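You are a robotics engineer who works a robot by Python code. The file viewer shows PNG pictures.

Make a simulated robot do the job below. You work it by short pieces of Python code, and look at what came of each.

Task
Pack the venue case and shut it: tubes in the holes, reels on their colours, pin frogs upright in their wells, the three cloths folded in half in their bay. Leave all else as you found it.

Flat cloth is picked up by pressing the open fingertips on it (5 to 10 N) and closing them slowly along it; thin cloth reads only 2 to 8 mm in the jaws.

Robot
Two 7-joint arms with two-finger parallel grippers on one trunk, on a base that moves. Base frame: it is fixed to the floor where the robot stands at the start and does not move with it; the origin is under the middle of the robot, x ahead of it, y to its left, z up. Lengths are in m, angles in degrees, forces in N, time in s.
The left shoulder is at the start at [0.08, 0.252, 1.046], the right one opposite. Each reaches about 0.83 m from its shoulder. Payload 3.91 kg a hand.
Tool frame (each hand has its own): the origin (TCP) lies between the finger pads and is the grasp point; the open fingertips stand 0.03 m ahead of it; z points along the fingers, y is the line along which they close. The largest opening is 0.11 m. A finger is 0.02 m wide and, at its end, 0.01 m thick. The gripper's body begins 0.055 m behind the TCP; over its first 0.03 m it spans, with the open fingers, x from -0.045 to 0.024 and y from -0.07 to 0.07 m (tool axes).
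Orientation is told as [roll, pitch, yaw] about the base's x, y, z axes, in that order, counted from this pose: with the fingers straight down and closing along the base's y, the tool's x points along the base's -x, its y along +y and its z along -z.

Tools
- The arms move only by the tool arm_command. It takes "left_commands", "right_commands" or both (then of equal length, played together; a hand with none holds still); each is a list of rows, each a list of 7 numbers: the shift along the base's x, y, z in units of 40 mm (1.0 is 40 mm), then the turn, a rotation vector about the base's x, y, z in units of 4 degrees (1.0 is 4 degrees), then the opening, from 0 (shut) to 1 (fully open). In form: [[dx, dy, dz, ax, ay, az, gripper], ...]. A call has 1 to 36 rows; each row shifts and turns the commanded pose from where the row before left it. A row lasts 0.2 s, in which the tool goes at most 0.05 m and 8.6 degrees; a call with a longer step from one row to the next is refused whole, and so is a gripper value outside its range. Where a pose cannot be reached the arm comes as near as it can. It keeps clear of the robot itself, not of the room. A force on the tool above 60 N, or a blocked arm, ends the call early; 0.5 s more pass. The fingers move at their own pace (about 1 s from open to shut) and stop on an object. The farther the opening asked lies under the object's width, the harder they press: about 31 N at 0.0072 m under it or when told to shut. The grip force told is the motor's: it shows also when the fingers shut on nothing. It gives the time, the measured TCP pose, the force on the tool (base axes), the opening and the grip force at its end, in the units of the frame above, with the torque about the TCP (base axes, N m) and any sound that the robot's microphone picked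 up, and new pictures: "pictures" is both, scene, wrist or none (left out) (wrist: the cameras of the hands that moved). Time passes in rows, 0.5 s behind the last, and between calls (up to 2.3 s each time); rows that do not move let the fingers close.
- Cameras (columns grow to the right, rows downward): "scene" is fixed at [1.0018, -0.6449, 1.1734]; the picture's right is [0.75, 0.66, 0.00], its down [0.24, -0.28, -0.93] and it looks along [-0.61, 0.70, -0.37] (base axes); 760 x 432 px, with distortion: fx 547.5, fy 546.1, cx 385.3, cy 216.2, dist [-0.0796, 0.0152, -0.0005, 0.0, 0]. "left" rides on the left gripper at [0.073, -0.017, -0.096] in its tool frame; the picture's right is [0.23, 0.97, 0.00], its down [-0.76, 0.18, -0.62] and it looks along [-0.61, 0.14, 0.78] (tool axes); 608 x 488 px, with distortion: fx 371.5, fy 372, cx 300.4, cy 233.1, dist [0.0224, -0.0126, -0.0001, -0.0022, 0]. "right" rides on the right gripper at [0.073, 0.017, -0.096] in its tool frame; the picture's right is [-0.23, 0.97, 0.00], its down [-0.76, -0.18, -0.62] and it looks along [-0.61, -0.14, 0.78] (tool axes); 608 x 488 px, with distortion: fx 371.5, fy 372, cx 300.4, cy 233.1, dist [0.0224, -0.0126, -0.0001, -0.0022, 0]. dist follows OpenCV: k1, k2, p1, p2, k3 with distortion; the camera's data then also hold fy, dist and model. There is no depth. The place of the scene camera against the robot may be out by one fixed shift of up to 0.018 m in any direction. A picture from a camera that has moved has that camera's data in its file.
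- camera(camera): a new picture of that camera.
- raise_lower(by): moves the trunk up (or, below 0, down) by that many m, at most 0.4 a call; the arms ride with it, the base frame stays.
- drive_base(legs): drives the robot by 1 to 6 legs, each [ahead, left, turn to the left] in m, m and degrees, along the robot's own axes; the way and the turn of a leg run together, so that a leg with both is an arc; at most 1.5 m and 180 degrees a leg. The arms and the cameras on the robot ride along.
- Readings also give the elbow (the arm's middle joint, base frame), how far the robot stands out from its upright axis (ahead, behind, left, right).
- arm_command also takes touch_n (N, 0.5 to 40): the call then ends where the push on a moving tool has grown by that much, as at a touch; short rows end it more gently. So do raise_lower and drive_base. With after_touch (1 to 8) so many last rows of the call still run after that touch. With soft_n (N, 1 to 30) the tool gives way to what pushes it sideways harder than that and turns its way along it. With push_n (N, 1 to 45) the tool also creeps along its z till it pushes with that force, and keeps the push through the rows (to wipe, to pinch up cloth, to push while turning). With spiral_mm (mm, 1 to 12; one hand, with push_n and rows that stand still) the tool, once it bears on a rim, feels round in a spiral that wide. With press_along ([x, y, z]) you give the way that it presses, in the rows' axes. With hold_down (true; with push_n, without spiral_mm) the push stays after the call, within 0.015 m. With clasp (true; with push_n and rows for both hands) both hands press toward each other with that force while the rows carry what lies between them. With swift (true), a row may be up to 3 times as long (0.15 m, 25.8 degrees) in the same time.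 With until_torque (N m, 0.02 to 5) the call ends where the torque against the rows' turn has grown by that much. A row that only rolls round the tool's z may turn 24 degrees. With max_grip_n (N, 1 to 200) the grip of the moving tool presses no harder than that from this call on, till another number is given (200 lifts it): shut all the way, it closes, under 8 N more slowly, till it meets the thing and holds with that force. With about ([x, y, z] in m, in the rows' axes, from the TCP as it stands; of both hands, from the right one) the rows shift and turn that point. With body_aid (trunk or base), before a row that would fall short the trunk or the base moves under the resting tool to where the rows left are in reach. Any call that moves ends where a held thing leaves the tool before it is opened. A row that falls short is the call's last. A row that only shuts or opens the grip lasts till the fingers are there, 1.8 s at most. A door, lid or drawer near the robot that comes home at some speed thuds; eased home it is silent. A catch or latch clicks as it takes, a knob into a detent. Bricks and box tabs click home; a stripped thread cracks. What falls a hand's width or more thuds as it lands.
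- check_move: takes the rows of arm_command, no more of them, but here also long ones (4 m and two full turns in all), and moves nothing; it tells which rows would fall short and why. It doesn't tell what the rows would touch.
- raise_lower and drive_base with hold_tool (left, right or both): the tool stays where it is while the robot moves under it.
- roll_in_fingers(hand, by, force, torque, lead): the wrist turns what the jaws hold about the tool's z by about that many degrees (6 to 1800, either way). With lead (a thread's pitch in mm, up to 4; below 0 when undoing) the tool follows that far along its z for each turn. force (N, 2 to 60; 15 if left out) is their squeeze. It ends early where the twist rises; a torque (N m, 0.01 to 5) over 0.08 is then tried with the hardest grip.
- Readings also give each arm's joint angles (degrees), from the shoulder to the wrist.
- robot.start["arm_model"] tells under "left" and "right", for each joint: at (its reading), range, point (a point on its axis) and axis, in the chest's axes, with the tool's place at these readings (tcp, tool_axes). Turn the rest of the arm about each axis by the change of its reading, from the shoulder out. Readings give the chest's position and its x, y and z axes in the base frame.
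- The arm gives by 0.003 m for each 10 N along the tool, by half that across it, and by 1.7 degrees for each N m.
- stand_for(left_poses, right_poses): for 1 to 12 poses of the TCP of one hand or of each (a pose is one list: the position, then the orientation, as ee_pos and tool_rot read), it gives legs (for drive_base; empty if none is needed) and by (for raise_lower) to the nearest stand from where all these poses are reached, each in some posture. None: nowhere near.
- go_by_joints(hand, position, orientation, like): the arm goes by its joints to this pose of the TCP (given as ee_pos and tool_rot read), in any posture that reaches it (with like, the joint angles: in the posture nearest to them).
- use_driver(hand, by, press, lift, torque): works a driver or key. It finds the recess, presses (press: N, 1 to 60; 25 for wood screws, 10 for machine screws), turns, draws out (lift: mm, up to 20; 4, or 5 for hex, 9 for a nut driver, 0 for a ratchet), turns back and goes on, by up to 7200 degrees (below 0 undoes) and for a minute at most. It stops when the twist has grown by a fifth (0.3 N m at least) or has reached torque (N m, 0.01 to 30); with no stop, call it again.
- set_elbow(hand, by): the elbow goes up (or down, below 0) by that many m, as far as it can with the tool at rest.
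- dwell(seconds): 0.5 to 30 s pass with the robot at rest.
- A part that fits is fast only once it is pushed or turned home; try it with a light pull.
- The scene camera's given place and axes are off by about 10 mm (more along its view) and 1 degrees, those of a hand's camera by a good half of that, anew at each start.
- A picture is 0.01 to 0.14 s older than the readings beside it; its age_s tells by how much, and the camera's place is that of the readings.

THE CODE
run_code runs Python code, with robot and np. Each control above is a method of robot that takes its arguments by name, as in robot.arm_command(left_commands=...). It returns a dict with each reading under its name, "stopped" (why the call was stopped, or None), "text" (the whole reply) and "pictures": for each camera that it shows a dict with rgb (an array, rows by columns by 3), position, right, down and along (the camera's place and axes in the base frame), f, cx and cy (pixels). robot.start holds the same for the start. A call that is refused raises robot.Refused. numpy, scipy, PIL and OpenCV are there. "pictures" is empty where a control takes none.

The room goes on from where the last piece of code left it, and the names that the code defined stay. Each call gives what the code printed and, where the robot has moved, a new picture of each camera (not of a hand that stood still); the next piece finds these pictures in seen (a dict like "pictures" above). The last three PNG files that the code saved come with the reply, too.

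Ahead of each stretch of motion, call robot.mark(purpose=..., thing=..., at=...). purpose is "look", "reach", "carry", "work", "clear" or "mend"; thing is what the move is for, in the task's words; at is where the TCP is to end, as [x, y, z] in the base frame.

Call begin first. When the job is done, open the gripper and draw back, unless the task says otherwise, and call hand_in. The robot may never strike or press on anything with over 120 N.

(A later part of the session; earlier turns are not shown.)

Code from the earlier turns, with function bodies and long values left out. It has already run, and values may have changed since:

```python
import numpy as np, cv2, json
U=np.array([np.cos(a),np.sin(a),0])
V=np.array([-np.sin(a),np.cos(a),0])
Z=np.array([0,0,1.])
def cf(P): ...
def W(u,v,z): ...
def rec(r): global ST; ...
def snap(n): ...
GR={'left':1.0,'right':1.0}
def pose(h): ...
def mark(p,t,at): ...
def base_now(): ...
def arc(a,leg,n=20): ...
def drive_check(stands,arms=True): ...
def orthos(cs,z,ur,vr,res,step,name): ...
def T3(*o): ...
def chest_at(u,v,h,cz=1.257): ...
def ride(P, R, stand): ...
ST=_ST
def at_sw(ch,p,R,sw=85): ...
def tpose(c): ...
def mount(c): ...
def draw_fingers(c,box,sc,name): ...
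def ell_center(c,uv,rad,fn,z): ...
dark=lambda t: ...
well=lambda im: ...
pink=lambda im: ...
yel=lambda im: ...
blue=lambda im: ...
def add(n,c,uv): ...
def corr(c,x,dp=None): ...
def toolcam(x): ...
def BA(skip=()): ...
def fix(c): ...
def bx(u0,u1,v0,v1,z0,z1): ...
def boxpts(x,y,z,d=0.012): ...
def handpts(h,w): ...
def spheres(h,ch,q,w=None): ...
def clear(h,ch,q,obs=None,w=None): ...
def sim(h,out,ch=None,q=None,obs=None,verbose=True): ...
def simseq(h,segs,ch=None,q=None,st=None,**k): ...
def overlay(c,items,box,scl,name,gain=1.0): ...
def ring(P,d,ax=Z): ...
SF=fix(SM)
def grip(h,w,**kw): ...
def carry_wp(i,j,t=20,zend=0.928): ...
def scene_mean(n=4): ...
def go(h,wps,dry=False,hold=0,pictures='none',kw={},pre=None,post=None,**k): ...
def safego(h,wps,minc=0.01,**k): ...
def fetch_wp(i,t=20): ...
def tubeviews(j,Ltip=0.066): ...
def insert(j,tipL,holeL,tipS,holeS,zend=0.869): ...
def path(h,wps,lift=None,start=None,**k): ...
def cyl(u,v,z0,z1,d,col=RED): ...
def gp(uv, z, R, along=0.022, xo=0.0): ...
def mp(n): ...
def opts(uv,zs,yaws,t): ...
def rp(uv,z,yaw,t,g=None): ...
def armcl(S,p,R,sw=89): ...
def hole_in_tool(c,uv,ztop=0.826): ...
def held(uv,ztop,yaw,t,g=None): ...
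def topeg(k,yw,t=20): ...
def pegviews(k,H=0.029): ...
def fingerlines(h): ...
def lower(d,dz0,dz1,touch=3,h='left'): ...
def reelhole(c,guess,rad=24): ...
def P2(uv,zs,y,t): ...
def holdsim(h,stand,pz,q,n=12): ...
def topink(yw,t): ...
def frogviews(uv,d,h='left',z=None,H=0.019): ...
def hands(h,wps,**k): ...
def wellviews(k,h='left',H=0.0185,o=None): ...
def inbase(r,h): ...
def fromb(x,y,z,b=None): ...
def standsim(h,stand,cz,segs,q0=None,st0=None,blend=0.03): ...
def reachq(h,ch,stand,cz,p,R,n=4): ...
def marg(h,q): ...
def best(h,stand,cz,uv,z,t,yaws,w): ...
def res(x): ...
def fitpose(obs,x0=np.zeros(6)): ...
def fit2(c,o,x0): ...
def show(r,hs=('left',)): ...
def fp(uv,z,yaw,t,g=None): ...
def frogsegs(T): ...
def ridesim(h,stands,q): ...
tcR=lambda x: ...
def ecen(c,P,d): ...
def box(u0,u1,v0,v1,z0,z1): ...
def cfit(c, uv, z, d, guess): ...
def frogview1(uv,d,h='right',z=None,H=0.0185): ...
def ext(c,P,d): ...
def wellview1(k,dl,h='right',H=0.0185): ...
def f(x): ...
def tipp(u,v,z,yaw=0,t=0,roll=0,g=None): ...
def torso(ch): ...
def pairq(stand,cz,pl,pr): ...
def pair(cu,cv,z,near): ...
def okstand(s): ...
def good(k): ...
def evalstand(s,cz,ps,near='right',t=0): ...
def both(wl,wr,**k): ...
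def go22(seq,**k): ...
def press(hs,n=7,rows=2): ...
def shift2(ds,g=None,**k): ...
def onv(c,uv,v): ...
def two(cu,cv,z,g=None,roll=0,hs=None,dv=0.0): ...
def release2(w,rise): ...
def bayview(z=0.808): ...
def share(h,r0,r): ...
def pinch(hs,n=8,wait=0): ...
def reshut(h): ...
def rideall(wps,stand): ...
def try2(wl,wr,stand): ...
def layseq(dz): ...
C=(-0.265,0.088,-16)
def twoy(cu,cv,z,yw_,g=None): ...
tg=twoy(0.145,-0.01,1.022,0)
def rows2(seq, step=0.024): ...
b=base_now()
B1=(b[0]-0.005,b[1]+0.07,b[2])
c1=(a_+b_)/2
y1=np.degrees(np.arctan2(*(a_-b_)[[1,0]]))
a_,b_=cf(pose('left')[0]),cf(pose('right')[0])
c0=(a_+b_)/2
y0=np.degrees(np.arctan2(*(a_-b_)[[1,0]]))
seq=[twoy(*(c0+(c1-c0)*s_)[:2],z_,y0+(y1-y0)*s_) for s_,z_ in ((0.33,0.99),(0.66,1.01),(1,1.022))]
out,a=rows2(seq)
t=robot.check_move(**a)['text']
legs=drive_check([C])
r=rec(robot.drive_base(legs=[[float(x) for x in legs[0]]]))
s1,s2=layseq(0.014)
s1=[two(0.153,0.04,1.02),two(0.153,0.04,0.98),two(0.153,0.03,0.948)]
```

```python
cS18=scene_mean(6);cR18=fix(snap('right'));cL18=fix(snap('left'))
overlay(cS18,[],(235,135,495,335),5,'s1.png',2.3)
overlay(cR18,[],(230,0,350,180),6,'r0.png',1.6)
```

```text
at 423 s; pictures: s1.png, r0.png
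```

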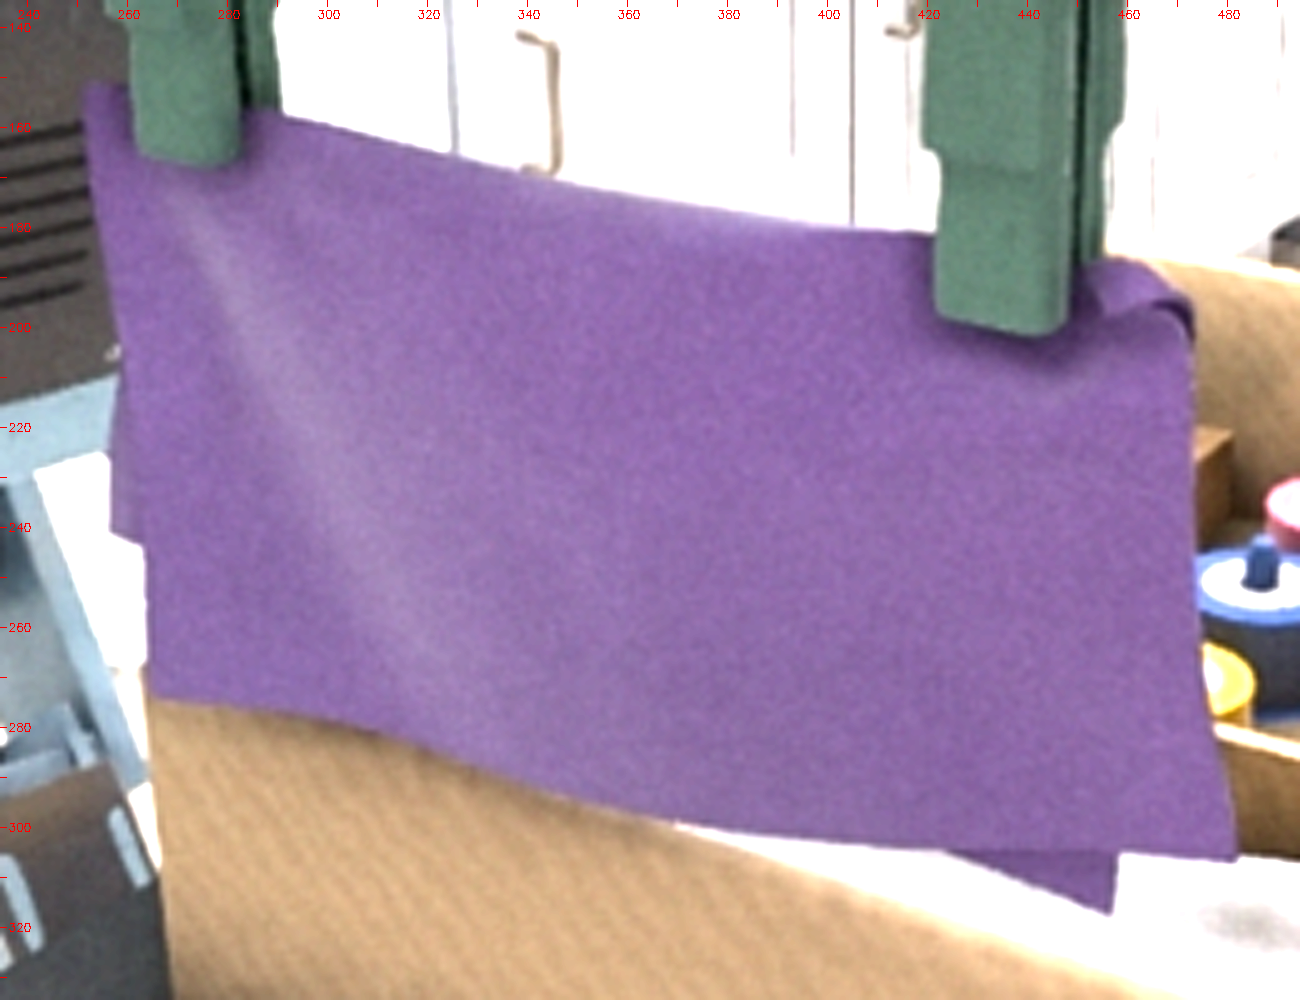

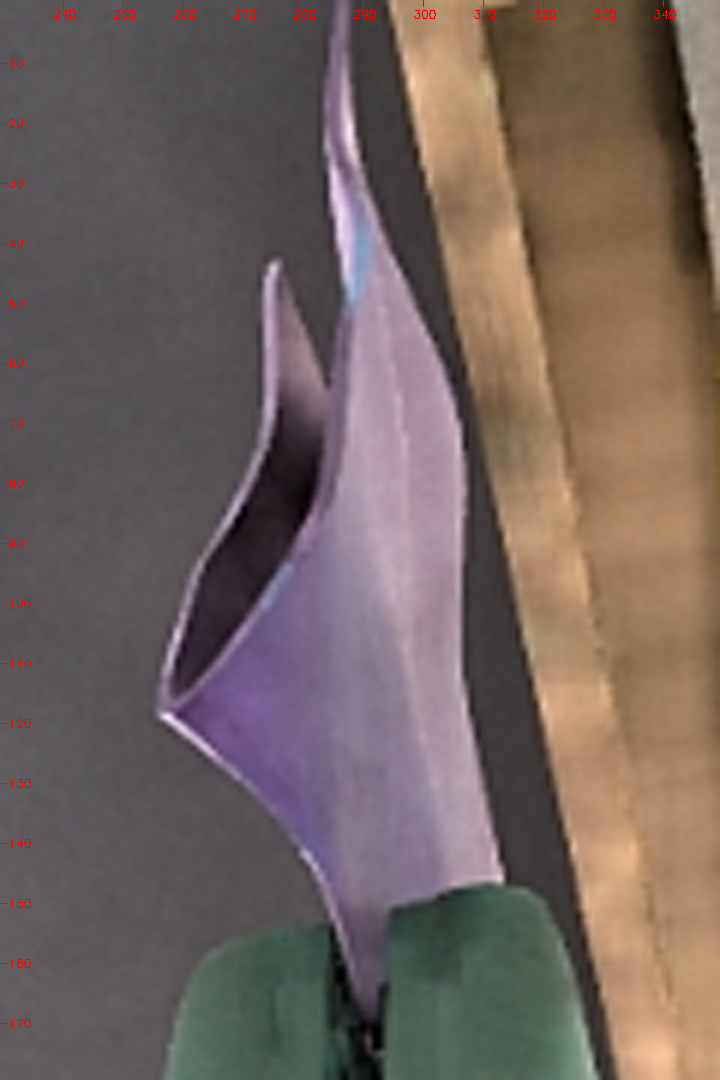

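```python
print(T3((SF,(264,274)),(cR18,(275.5,42.5))),T3((SF,(251.5,151.5)),(cR18,(256,118.5))))
for nm,uv in (('front near',(264,274)),('back near',(256.5,241)),('front far',(482,307)),('back far',(457,317.5)),('crest far',(470,192)),('crest near',(251.5,151.5))):
    print(nm,[onv(SF,uv,v).round(3) for v in (-0.018,-0.008,0.002)])
```

```text
(array([ 0.0317, -0.0172,  0.8948]), [0.0004, 0.0004]) (array([ 0.0284, -0.0159,  1.0288]), [0.001, 0.001])
front near [array([ 0.033, -0.018,  0.896]), array([ 0.022, -0.008,  0.888]), array([0.012, 0.002, 0.881])]
back near [array([ 0.027, -0.018,  0.933]), array([ 0.016, -0.008,  0.926]), array([0.005, 0.002, 0.92 ])]
front far [array([ 0.281, -0.018,  0.935]), array([ 0.277, -0.008,  0.929]), array([0.273, 0.002, 0.922])]
back far [array([ 0.26 , -0.018,  0.918]), array([ 0.255, -0.008,  0.911]), array([0.251, 0.002, 0.904])]
crest far [array([ 0.265, -0.018,  1.03 ]), array([ 0.261, -0.008,  1.027]), array([0.256, 0.002, 1.023])]
crest near [array([ 0.032, -0.018,  1.03 ]), array([ 0.021, -0.008,  1.026]), array([0.01 , 0.002, 1.023])]
at 423 s; pictures: none, as the robot has not moved
```

```python
seq=[two(0.125,-0.045,0.99),two(0.112,-0.048,0.935),two(0.11,-0.058,0.915),two(0.11,-0.162,0.812)]
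go22(seq,dry=True,blend=0.012,vmax=0.02)
out,a=rows2(seq,step=0.02);t=robot.check_move(**a)['text'];print(t)
if 'every row' in t:
    mark('mend','purple cloth',seq[-1][1][0]);r=rec(robot.arm_command(**a,pictures='none'));show(r,('left','right'))
    def tabview(z=0.80):
        a,b_=fix(snap('right')),fix(snap('left'));orthos([a,b_,dict(SF,rgb=scene_mean(3)['rgb'])],z,(-0.05,0.28),(-0.24,0.0),0.0005,0.02,'a.png');return a,b_
    tabview()
```

```text
sim ok True lid,case,tab,wall,other [0.064 0.049 0.015 0.314 0.152 0.339 0.262] at [ 0  6 15  0 15 11 15] of 16 q [102. -11. -93.  56.  79. -83.  84.] sw 96
sim ok True lid,case,tab,wall,other [0.241 0.049 0.015 0.531 0.226 0.131 0.319] at [ 0  6 15  0  6 15  0] of 16 q [ 104.   44. -102.  131. -110.   81. -106.] sw 88
16 every row is in reach
every row is in reach
stopped None t 426.6
left case [ 0.1995 -0.1609  0.8424] rot [0.0, 0.3, 8.5] F [0.0, 0.1, 1.0] T [0.01, 0.04, -0.03] w 0.0022 g 30.7 mean None
   q [101.5, -10.7, -91.4, 56.1, 78.3, -83.5, 83.8] elbow [0.1383 0.1383 1.0739]
right case [ 0.0209 -0.1612  0.842 ] rot [0.1, 0.1, 8.6] F [0.1, 0.1, 0.0] T [-0.03, 0.01, -0.03] w 0.002 g 30.9 mean None
   q [102.9, 44.0, -101.5, 131.1, -110.1, 81.0, -106.7] elbow [-0.0922 -0.4428  1.0899]
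base [ -0.2663   0.0874 -16.2   ] chest z 1.1601 out [0.57, 0.28, 0.32, 0.53]
  + stops so far: 5
at 427 s; pictures: scene, right, left, a.png
```

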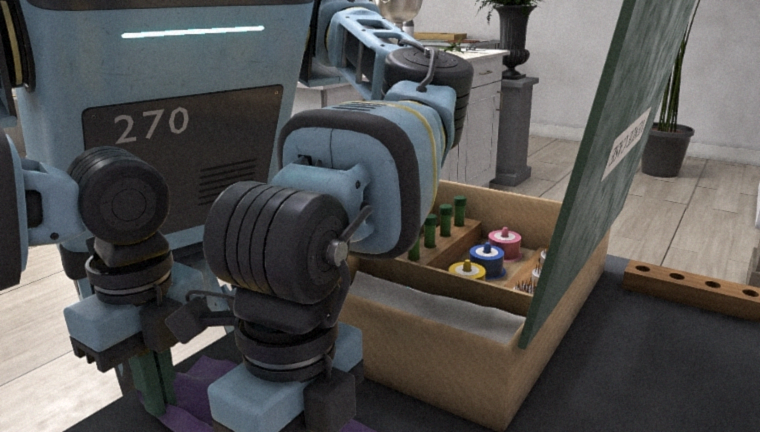

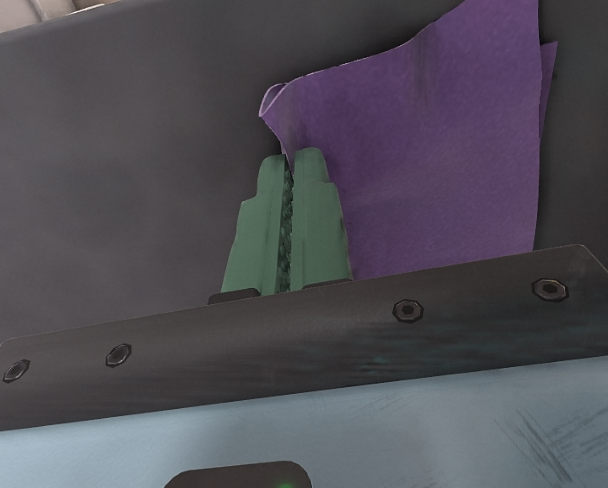

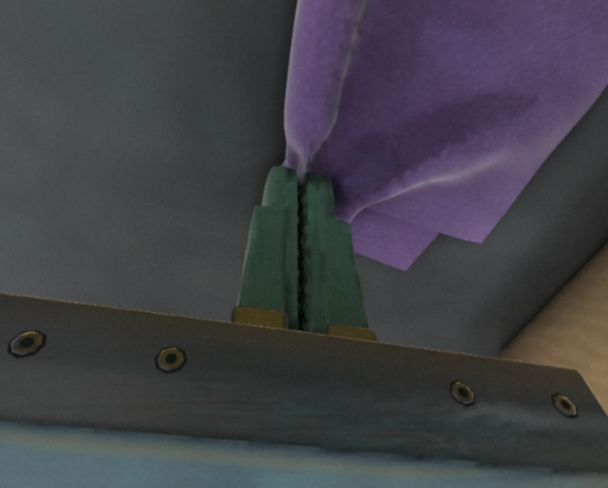

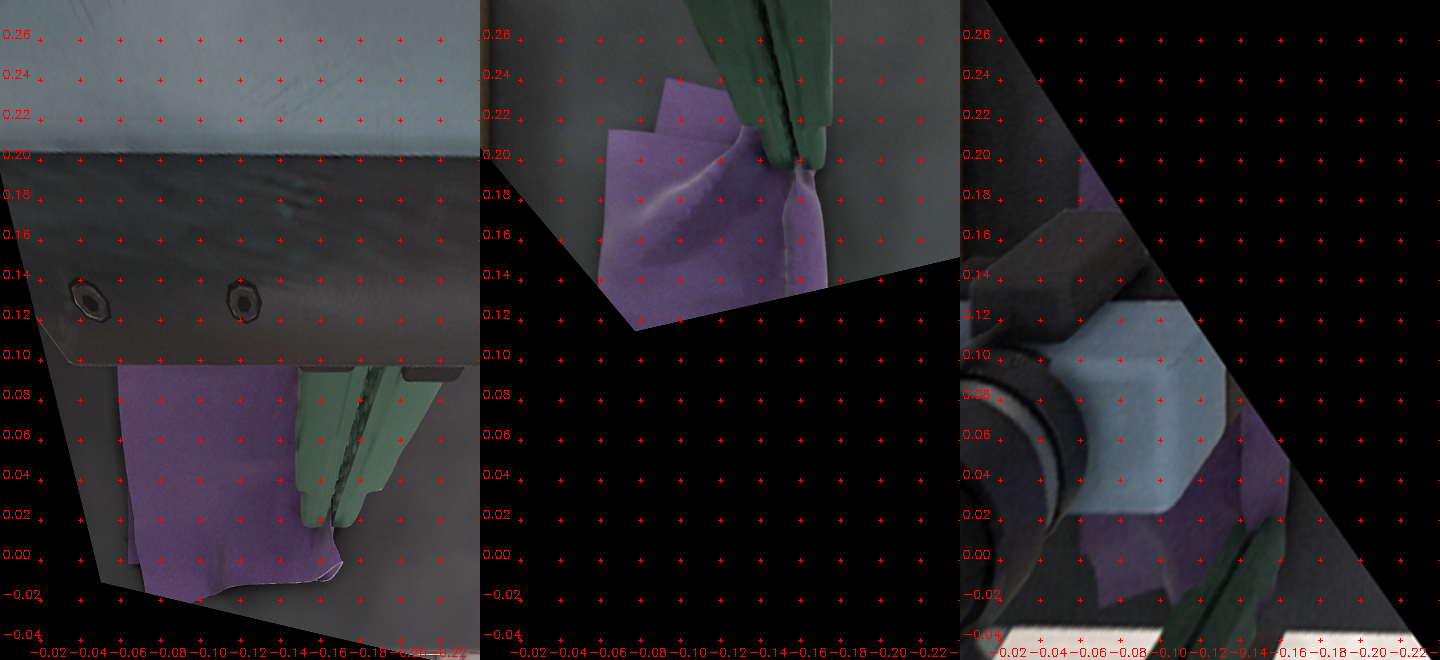

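```python
import inspect
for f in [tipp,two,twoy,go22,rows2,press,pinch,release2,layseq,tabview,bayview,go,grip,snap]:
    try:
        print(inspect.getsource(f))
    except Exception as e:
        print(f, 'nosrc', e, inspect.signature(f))
print(pose('left'),pose('right'))
snap('cur')
```

```text
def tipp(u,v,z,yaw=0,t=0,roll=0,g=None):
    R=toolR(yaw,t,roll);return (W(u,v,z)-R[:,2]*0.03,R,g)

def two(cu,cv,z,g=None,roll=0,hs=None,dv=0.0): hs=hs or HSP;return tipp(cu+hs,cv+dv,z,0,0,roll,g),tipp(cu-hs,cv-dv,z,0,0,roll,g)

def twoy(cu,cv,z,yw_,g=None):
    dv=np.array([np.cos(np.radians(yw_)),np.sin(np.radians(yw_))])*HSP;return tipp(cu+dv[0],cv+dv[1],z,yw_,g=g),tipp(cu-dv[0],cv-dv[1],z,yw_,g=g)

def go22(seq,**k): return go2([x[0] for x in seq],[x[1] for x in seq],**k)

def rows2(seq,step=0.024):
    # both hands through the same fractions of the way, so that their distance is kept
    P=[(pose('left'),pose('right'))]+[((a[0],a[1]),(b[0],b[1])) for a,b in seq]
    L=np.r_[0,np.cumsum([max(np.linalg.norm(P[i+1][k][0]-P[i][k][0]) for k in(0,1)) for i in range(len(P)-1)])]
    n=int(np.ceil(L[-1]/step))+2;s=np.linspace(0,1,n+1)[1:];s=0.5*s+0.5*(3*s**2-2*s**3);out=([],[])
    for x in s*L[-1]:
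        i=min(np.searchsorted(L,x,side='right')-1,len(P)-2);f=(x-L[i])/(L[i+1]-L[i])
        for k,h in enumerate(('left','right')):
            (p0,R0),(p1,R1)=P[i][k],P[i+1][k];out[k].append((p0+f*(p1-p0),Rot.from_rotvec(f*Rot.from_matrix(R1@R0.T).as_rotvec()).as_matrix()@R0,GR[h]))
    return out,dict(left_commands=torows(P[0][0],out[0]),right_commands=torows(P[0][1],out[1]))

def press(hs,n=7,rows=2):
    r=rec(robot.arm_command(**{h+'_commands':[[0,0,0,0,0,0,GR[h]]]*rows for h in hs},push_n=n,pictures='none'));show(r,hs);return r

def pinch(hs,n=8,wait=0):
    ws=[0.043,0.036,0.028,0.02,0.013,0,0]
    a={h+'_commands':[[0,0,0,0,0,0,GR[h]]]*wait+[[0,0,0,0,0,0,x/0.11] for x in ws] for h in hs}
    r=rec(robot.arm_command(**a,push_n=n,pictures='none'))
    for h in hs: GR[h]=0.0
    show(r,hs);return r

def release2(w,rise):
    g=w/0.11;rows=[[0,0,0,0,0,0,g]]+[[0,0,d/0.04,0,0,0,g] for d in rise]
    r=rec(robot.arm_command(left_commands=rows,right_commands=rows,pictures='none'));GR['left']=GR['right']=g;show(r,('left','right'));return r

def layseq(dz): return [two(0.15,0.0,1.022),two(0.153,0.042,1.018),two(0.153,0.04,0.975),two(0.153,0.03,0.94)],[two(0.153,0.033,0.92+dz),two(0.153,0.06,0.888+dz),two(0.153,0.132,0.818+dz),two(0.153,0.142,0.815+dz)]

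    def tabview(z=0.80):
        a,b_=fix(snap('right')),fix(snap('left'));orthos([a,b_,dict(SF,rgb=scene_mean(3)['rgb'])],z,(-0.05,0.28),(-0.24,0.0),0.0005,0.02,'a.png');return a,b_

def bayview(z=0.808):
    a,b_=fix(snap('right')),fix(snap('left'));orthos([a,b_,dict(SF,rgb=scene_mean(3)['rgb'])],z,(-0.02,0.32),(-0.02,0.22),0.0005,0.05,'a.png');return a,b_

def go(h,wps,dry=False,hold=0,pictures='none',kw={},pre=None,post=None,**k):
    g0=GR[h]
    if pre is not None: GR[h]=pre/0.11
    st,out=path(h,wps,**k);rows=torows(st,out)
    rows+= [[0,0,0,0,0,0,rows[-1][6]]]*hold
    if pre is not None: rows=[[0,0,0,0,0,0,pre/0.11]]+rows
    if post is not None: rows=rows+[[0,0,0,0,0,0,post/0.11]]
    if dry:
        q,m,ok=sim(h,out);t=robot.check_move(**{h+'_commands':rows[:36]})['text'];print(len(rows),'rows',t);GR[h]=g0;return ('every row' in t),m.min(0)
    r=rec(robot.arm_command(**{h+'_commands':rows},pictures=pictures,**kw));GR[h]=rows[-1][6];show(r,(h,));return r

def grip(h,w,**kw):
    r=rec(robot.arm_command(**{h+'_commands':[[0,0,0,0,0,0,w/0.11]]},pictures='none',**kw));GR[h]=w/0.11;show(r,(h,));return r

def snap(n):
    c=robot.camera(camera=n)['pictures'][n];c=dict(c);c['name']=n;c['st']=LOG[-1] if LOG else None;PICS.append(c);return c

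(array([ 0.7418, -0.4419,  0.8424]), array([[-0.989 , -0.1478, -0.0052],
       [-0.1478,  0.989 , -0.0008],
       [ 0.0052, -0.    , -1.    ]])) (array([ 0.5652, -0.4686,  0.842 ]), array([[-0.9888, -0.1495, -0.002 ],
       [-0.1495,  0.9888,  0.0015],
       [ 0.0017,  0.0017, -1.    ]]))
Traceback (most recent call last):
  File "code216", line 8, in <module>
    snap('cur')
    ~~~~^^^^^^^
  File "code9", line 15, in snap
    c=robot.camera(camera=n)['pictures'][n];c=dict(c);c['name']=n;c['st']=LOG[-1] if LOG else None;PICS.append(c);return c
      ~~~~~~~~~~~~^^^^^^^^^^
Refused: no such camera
at 427 s; pictures: none, as the robot has not moved
```

```python
from PIL import Image
a,b_=tabview()
Image.fromarray(np.hstack([b_['rgb'],a['rgb']])).save('b.png')
s=scene_mean(3)['rgb'];Image.fromarray(np.uint8(s)).resize((1520,864),Image.LANCZOS).save('c.png')
```

```text
at 427 s; pictures: a.png, b.png, c.png
```

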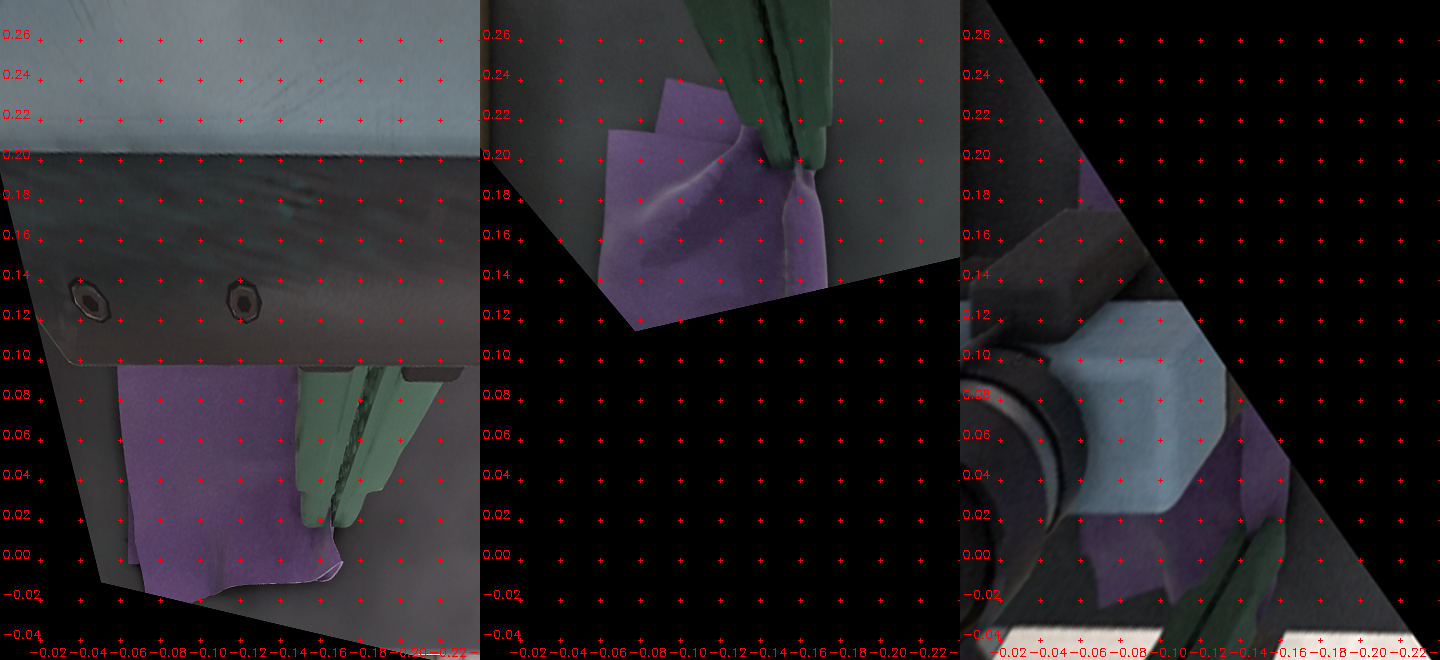

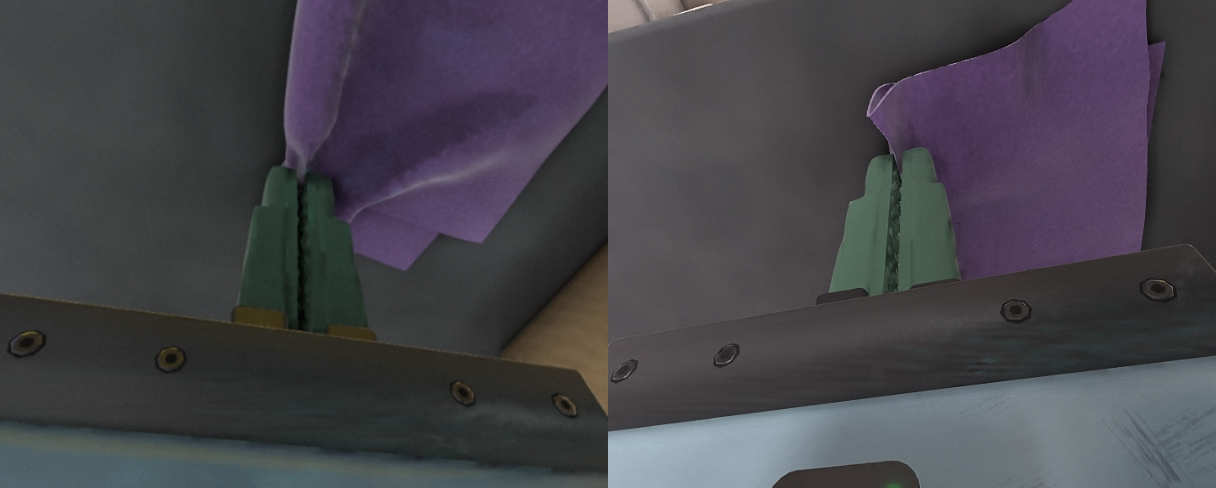

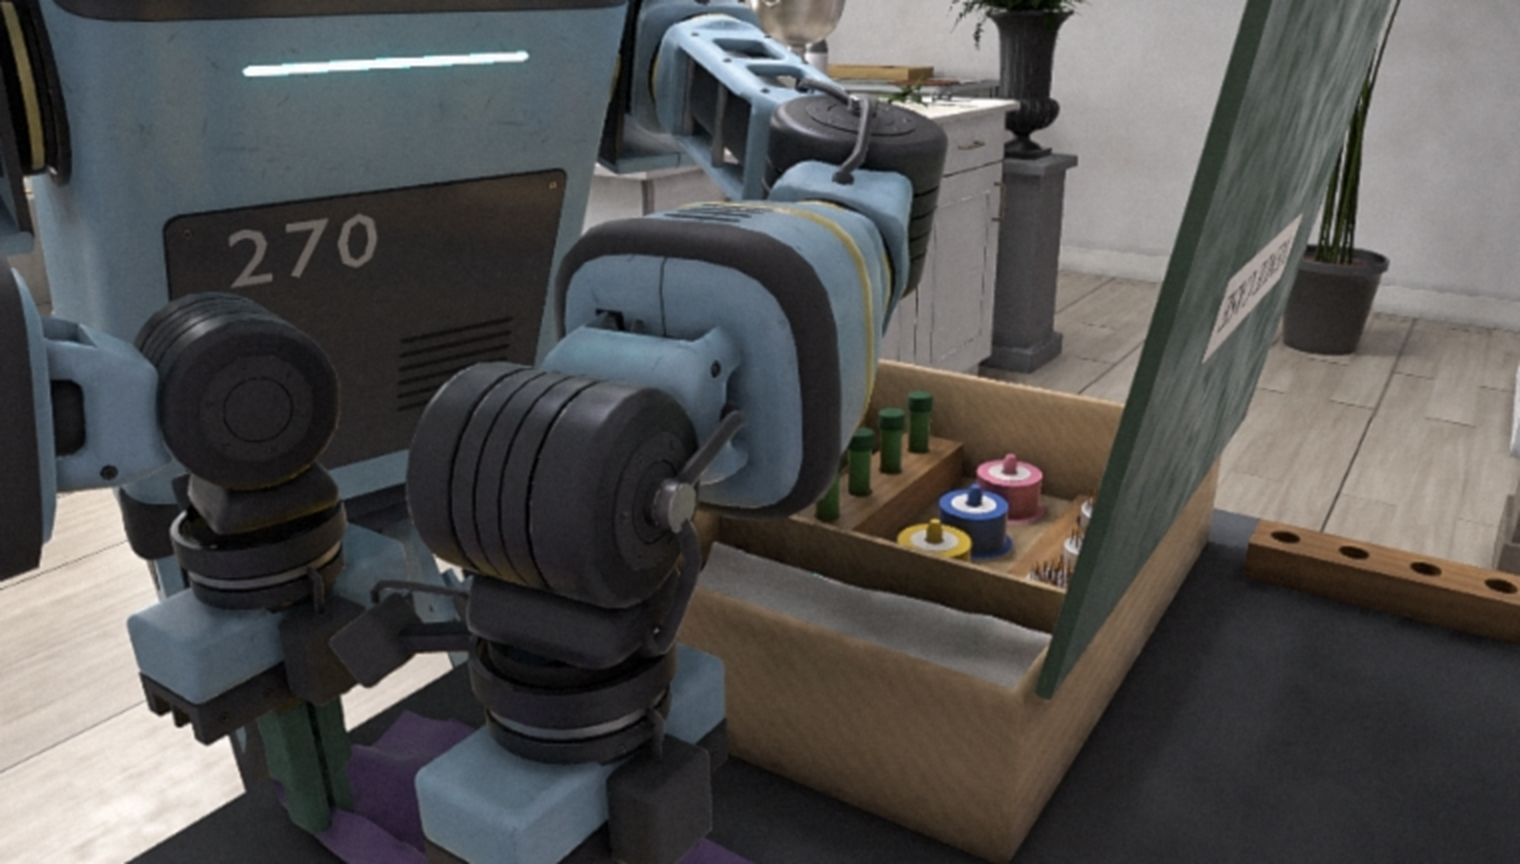

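```python
mark('mend','purple cloth',W(0.2,-0.165,0.842))
grip('left',0.064)
a,b_=tabview()
Image.fromarray(np.hstack([b_['rgb'],a['rgb']])).save('b.png')
```

```text
stopped None t 427.5
left case [ 0.1994 -0.1609  0.8423] rot [0.0, 0.3, 8.4] F [0.2, 0.0, 0.7] T [-0.01, 0.05, 0.0] w 0.0645 g 0.0 mean [0.22, 0.04, 0.7]
   q [101.5, -10.7, -91.4, 56.2, 78.2, -83.5, 83.8] elbow [0.1383 0.1383 1.0739]
base [ -0.2663   0.0874 -16.2   ] chest z 1.1601 out [0.57, 0.28, 0.32, 0.53]
  + stops so far: 5
at 428 s; pictures: scene, left, a.png, b.png
```

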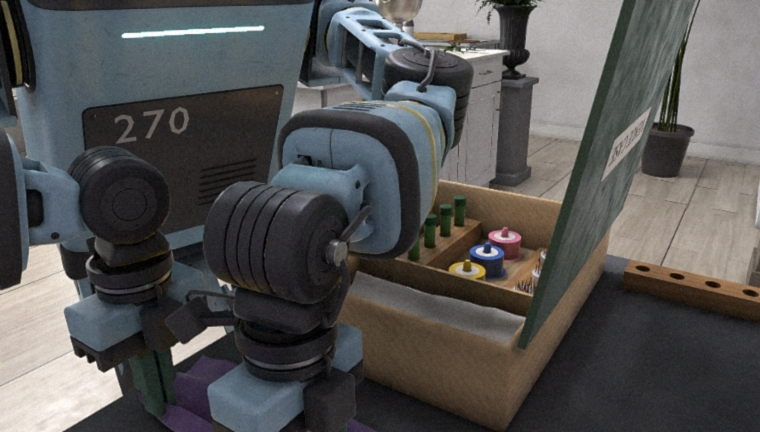

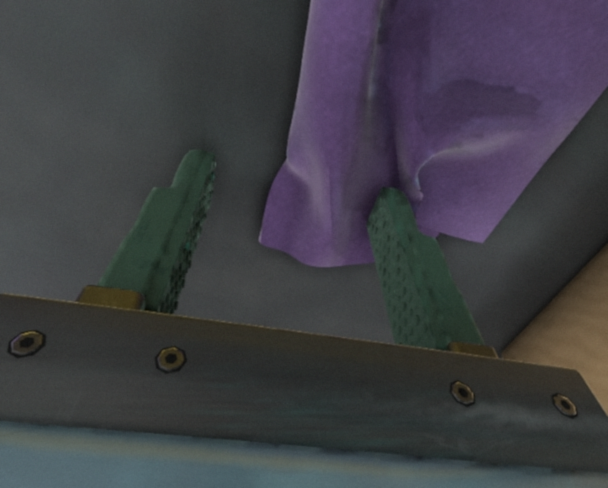

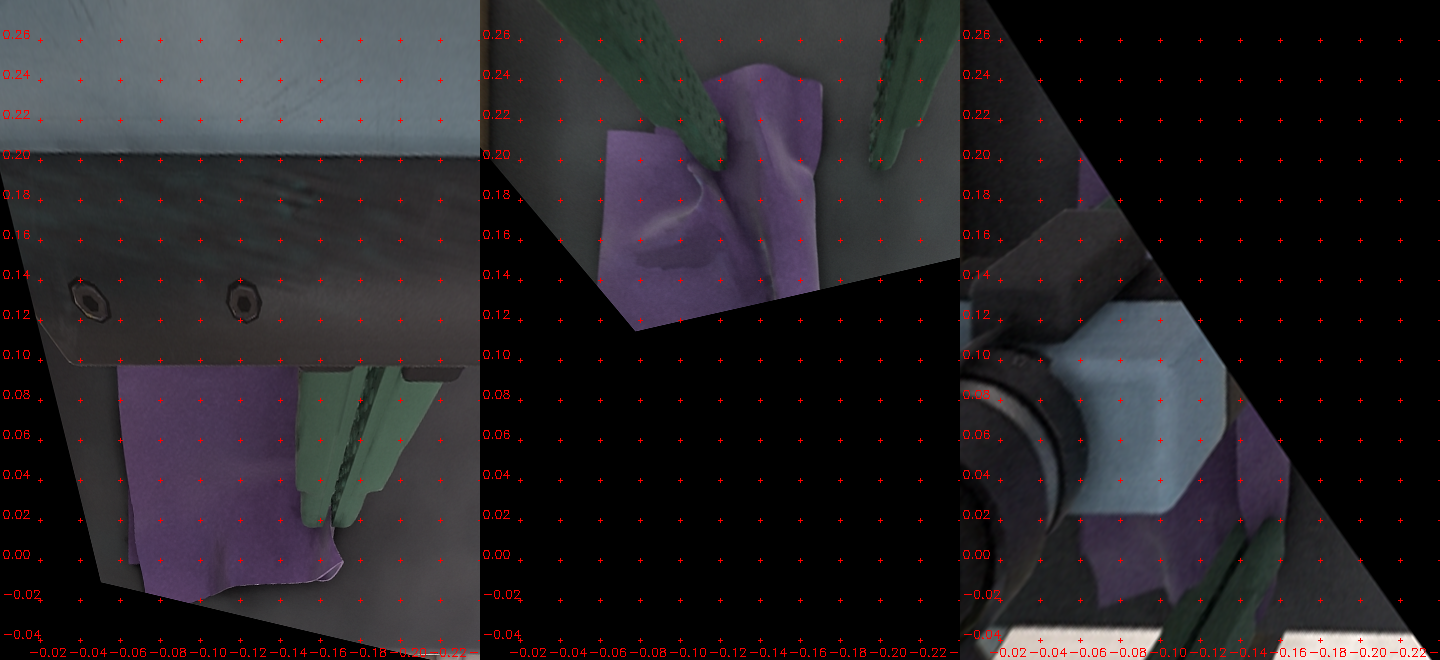

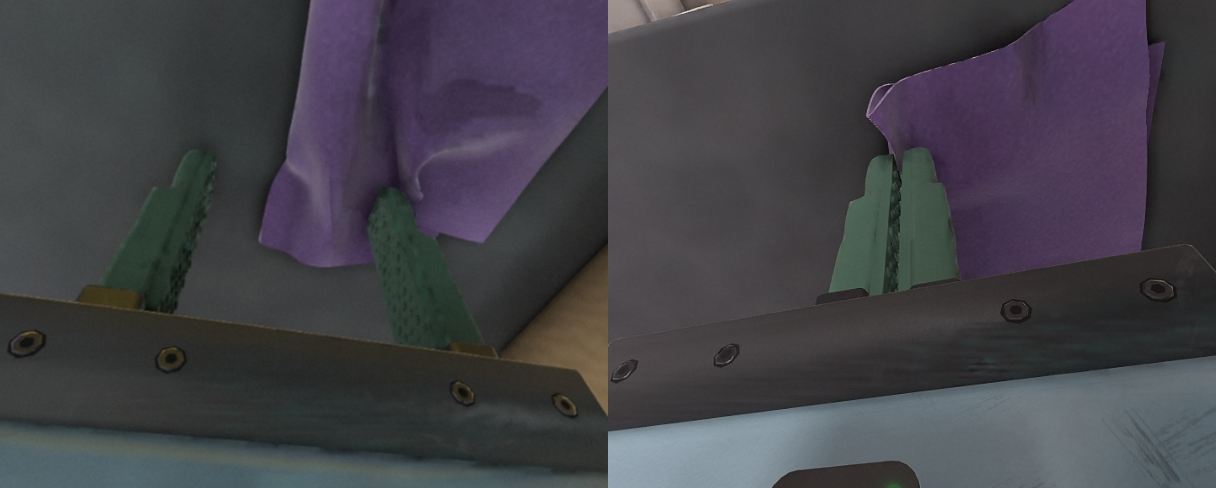

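```python
mark('mend','purple cloth',W(0.195,-0.158,0.864))
go('left',[tipp(0.195,-0.158,0.834)])
a,b_=tabview()
Image.fromarray(np.hstack([b_['rgb'],a['rgb']])).save('b.png')
```

```text
stopped None t 428.5
left case [ 0.1951 -0.1577  0.8641] rot [-0.2, -0.5, 8.4] F [0.3, 0.0, 0.2] T [0.0, 0.06, 0.0] w 0.0645 g 0.0 mean None
   q [104.2, -9.0, -91.7, 61.0, 79.7, -84.6, 86.8] elbow [0.1465 0.1462 1.088 ]
base [ -0.2663   0.0874 -16.2   ] chest z 1.1599 out [0.56, 0.28, 0.32, 0.53]
  + stops so far: 5
at 429 s; pictures: scene, left, a.png, b.png
```

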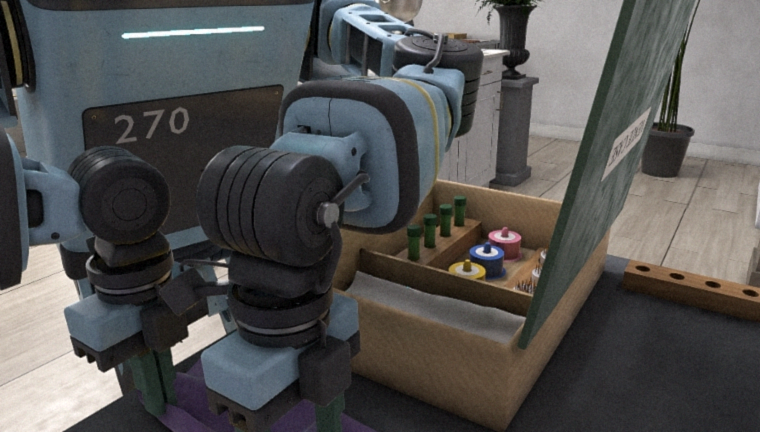

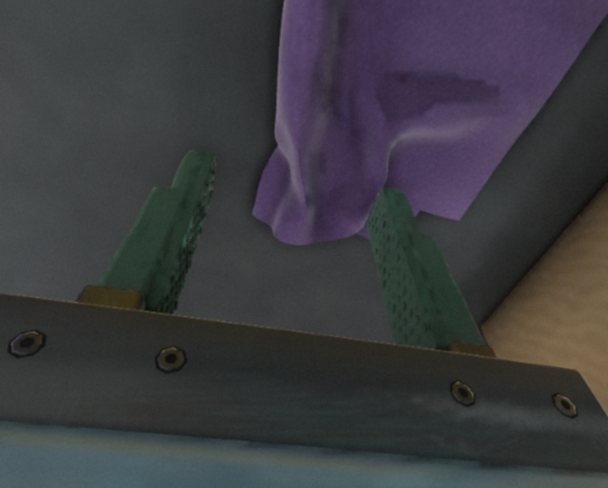

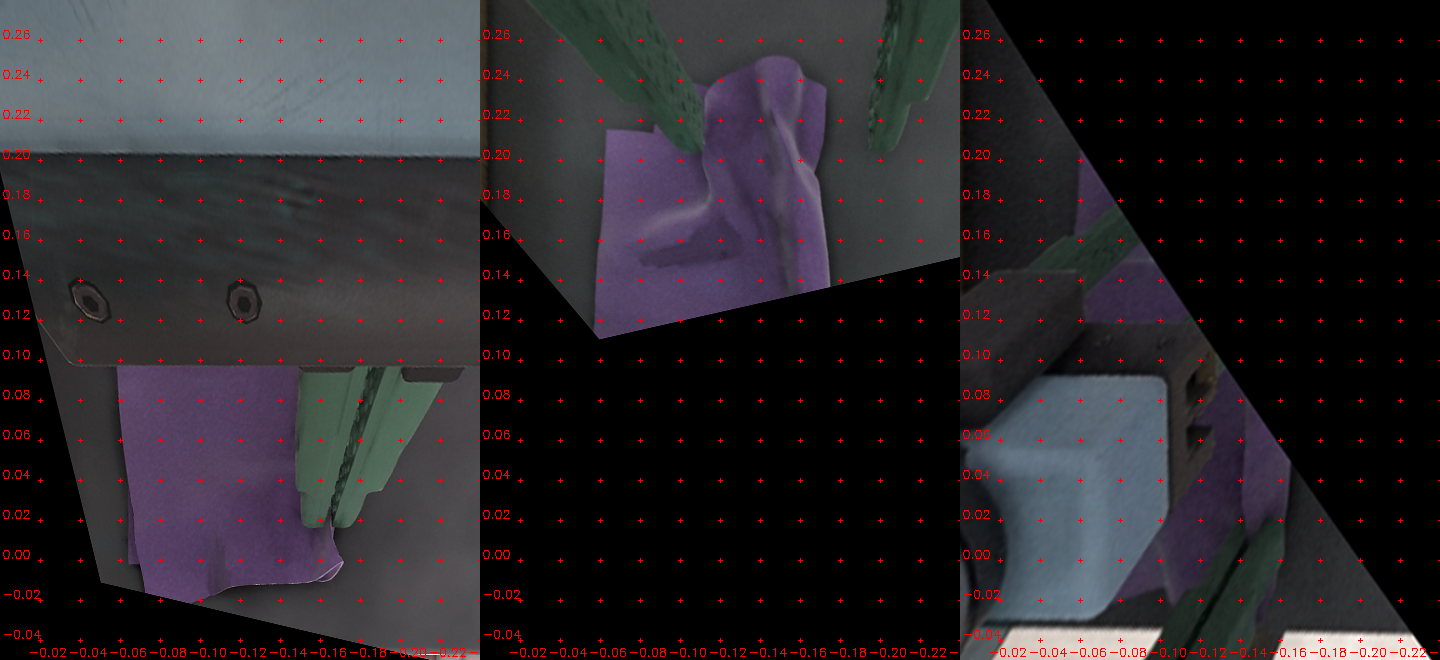

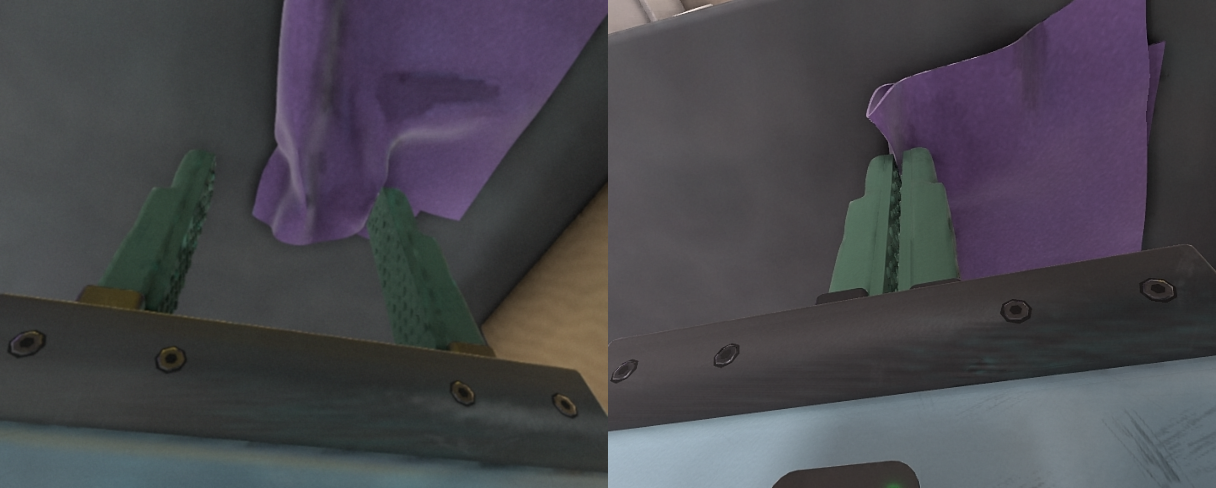

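```python
mark('mend','purple cloth',W(0.197,-0.165,0.8335))
go('left',[tipp(0.197,-0.165,0.822,g=0.08/0.11),tipp(0.197,-0.165,0.8035,g=0.08/0.11)],vmax=0.012,hold=1)
c1=fix(snap('left'))
Image.fromarray(c1['rgb']).save('b.png')
```

```text
stopped None t 429.8
left case [ 0.1971 -0.1656  0.8332] rot [0.0, 0.3, 8.5] F [0.7, 0.3, 1.1] T [-0.04, 0.1, 0.01] w 0.0795 g 0.1 mean None
   q [101.0, -12.0, -92.5, 54.1, 78.5, -82.3, 83.3] elbow [0.1341 0.132  1.0712]
base [ -0.2663   0.0875 -16.2   ] chest z 1.1599 out [0.57, 0.28, 0.32, 0.53]
  + stops so far: 5
at 430 s; pictures: scene, left, b.png
```

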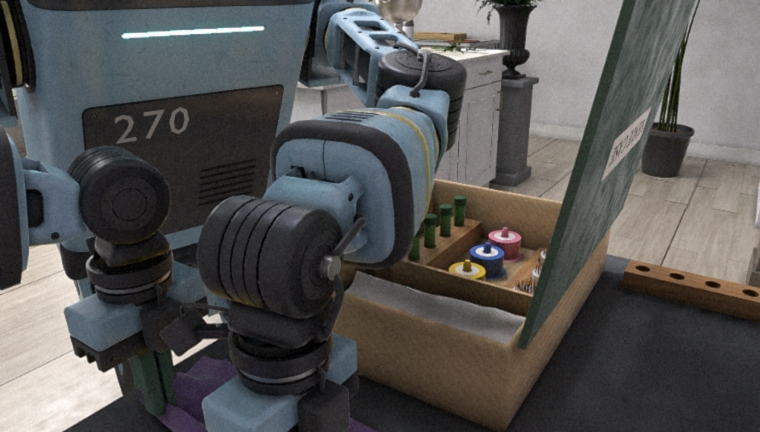

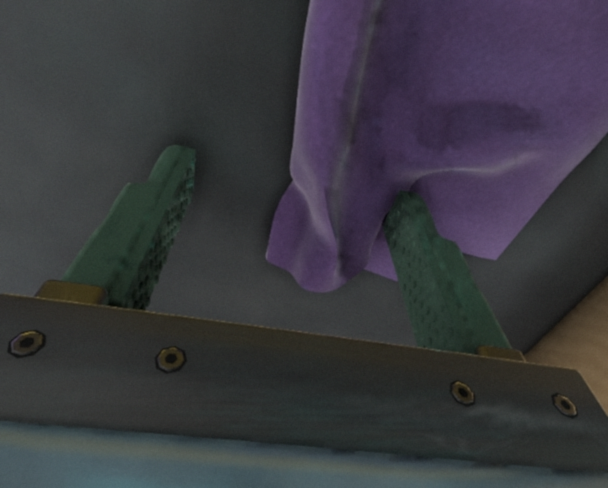

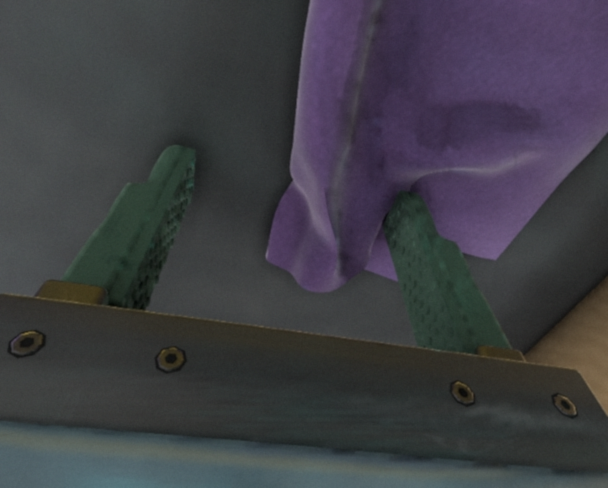

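```python
grip('left',0.03)
c2=fix(snap('left'))
orthos([c1,c2],0.80,(0.1,0.28),(-0.22,-0.03),0.0003,0.02,'a.png')
```

```text
stopped None t 430.6
left case [ 0.1971 -0.1657  0.8333] rot [0.0, 0.3, 9.0] F [0.4, 0.1, 1.1] T [0.01, 0.06, 0.01] w 0.0302 g 0.2 mean [0.52, 0.15, 0.98]
   q [101.0, -12.0, -92.4, 54.2, 78.4, -82.4, 83.9] elbow [0.1334 0.1321 1.0708]
base [ -0.2663   0.0874 -16.2   ] chest z 1.1599 out [0.57, 0.28, 0.32, 0.53]
  + stops so far: 5
at 431 s; pictures: scene, left, a.png
```

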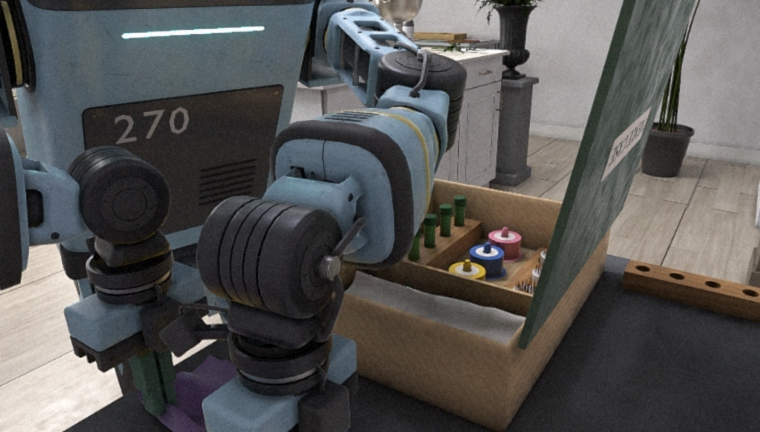

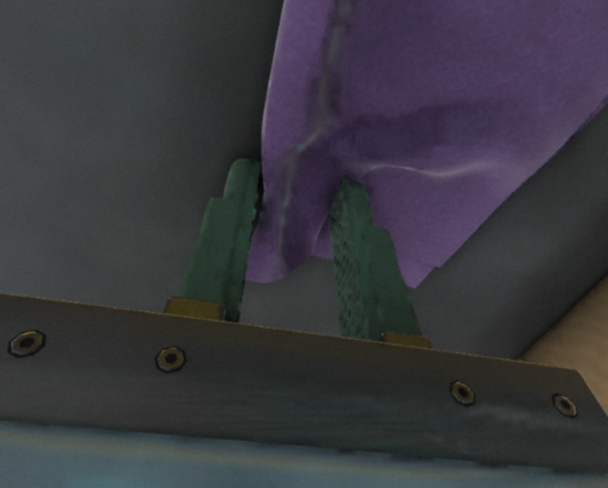

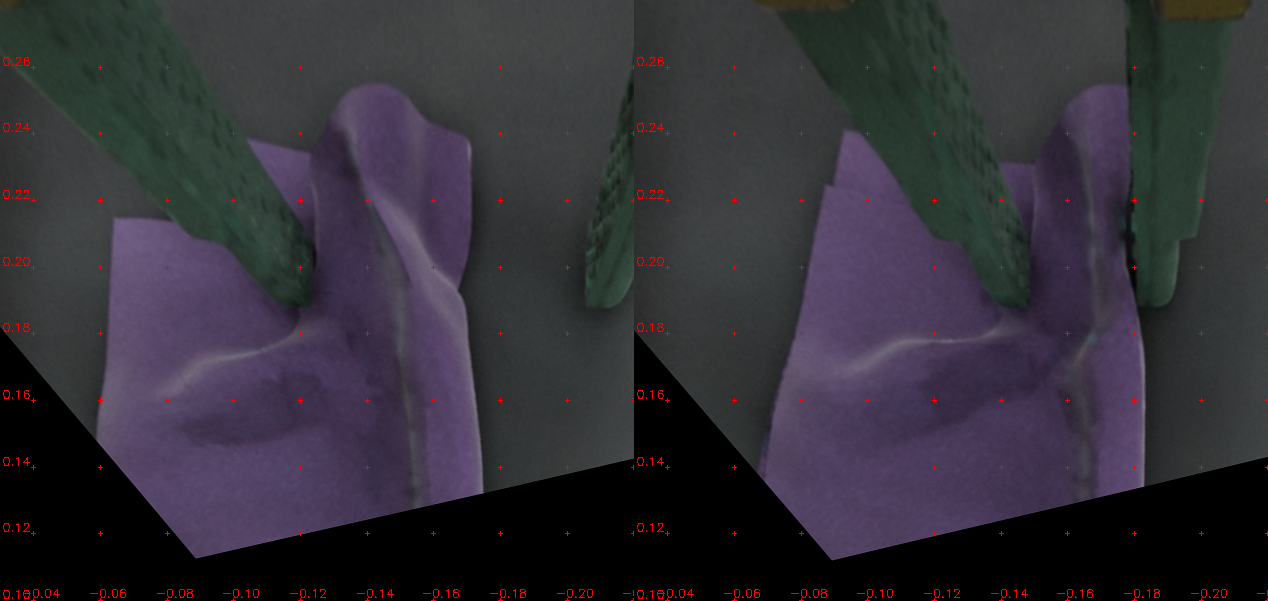

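```python
mark('mend','purple cloth',W(0.197,-0.154,0.8315))
def rowc(du,dv,dz,w): 
    d=(du*U+dv*V+dz*Z)/0.04;return [float(d[0]),float(d[1]),float(d[2]),0,0,0,w/0.11]
rows=[rowc(0,0.002,-0.0018,0.03),rowc(0,0.005,0,0.03),rowc(0,0.0045,0,0.019),rowc(0,0,0,0)]
r=rec(robot.arm_command(left_commands=rows,pictures='none'));GR['left']=0.0;show(r,('left',))
c3=fix(snap('left'));c4=fix(snap('right'))
orthos([c4,c3],0.80,(-0.04,0.28),(-0.22,-0.03),0.0004,0.02,'a.png')
```

```text
stopped None t 432.0
left case [ 0.1969 -0.1539  0.832 ] rot [-0.1, 0.2, 9.0] F [-0.1, -0.6, 1.3] T [-0.01, 0.03, 0.0] w 0.0025 g 24.2 mean None
   q [100.8, -9.2, -92.4, 58.6, 77.8, -82.4, 85.5] elbow [0.1426 0.1469 1.0679]
base [ -0.2664   0.0874 -16.2   ] chest z 1.1599 out [0.56, 0.28, 0.32, 0.53]
  + stops so far: 5
at 432 s; pictures: scene, left, a.png
```

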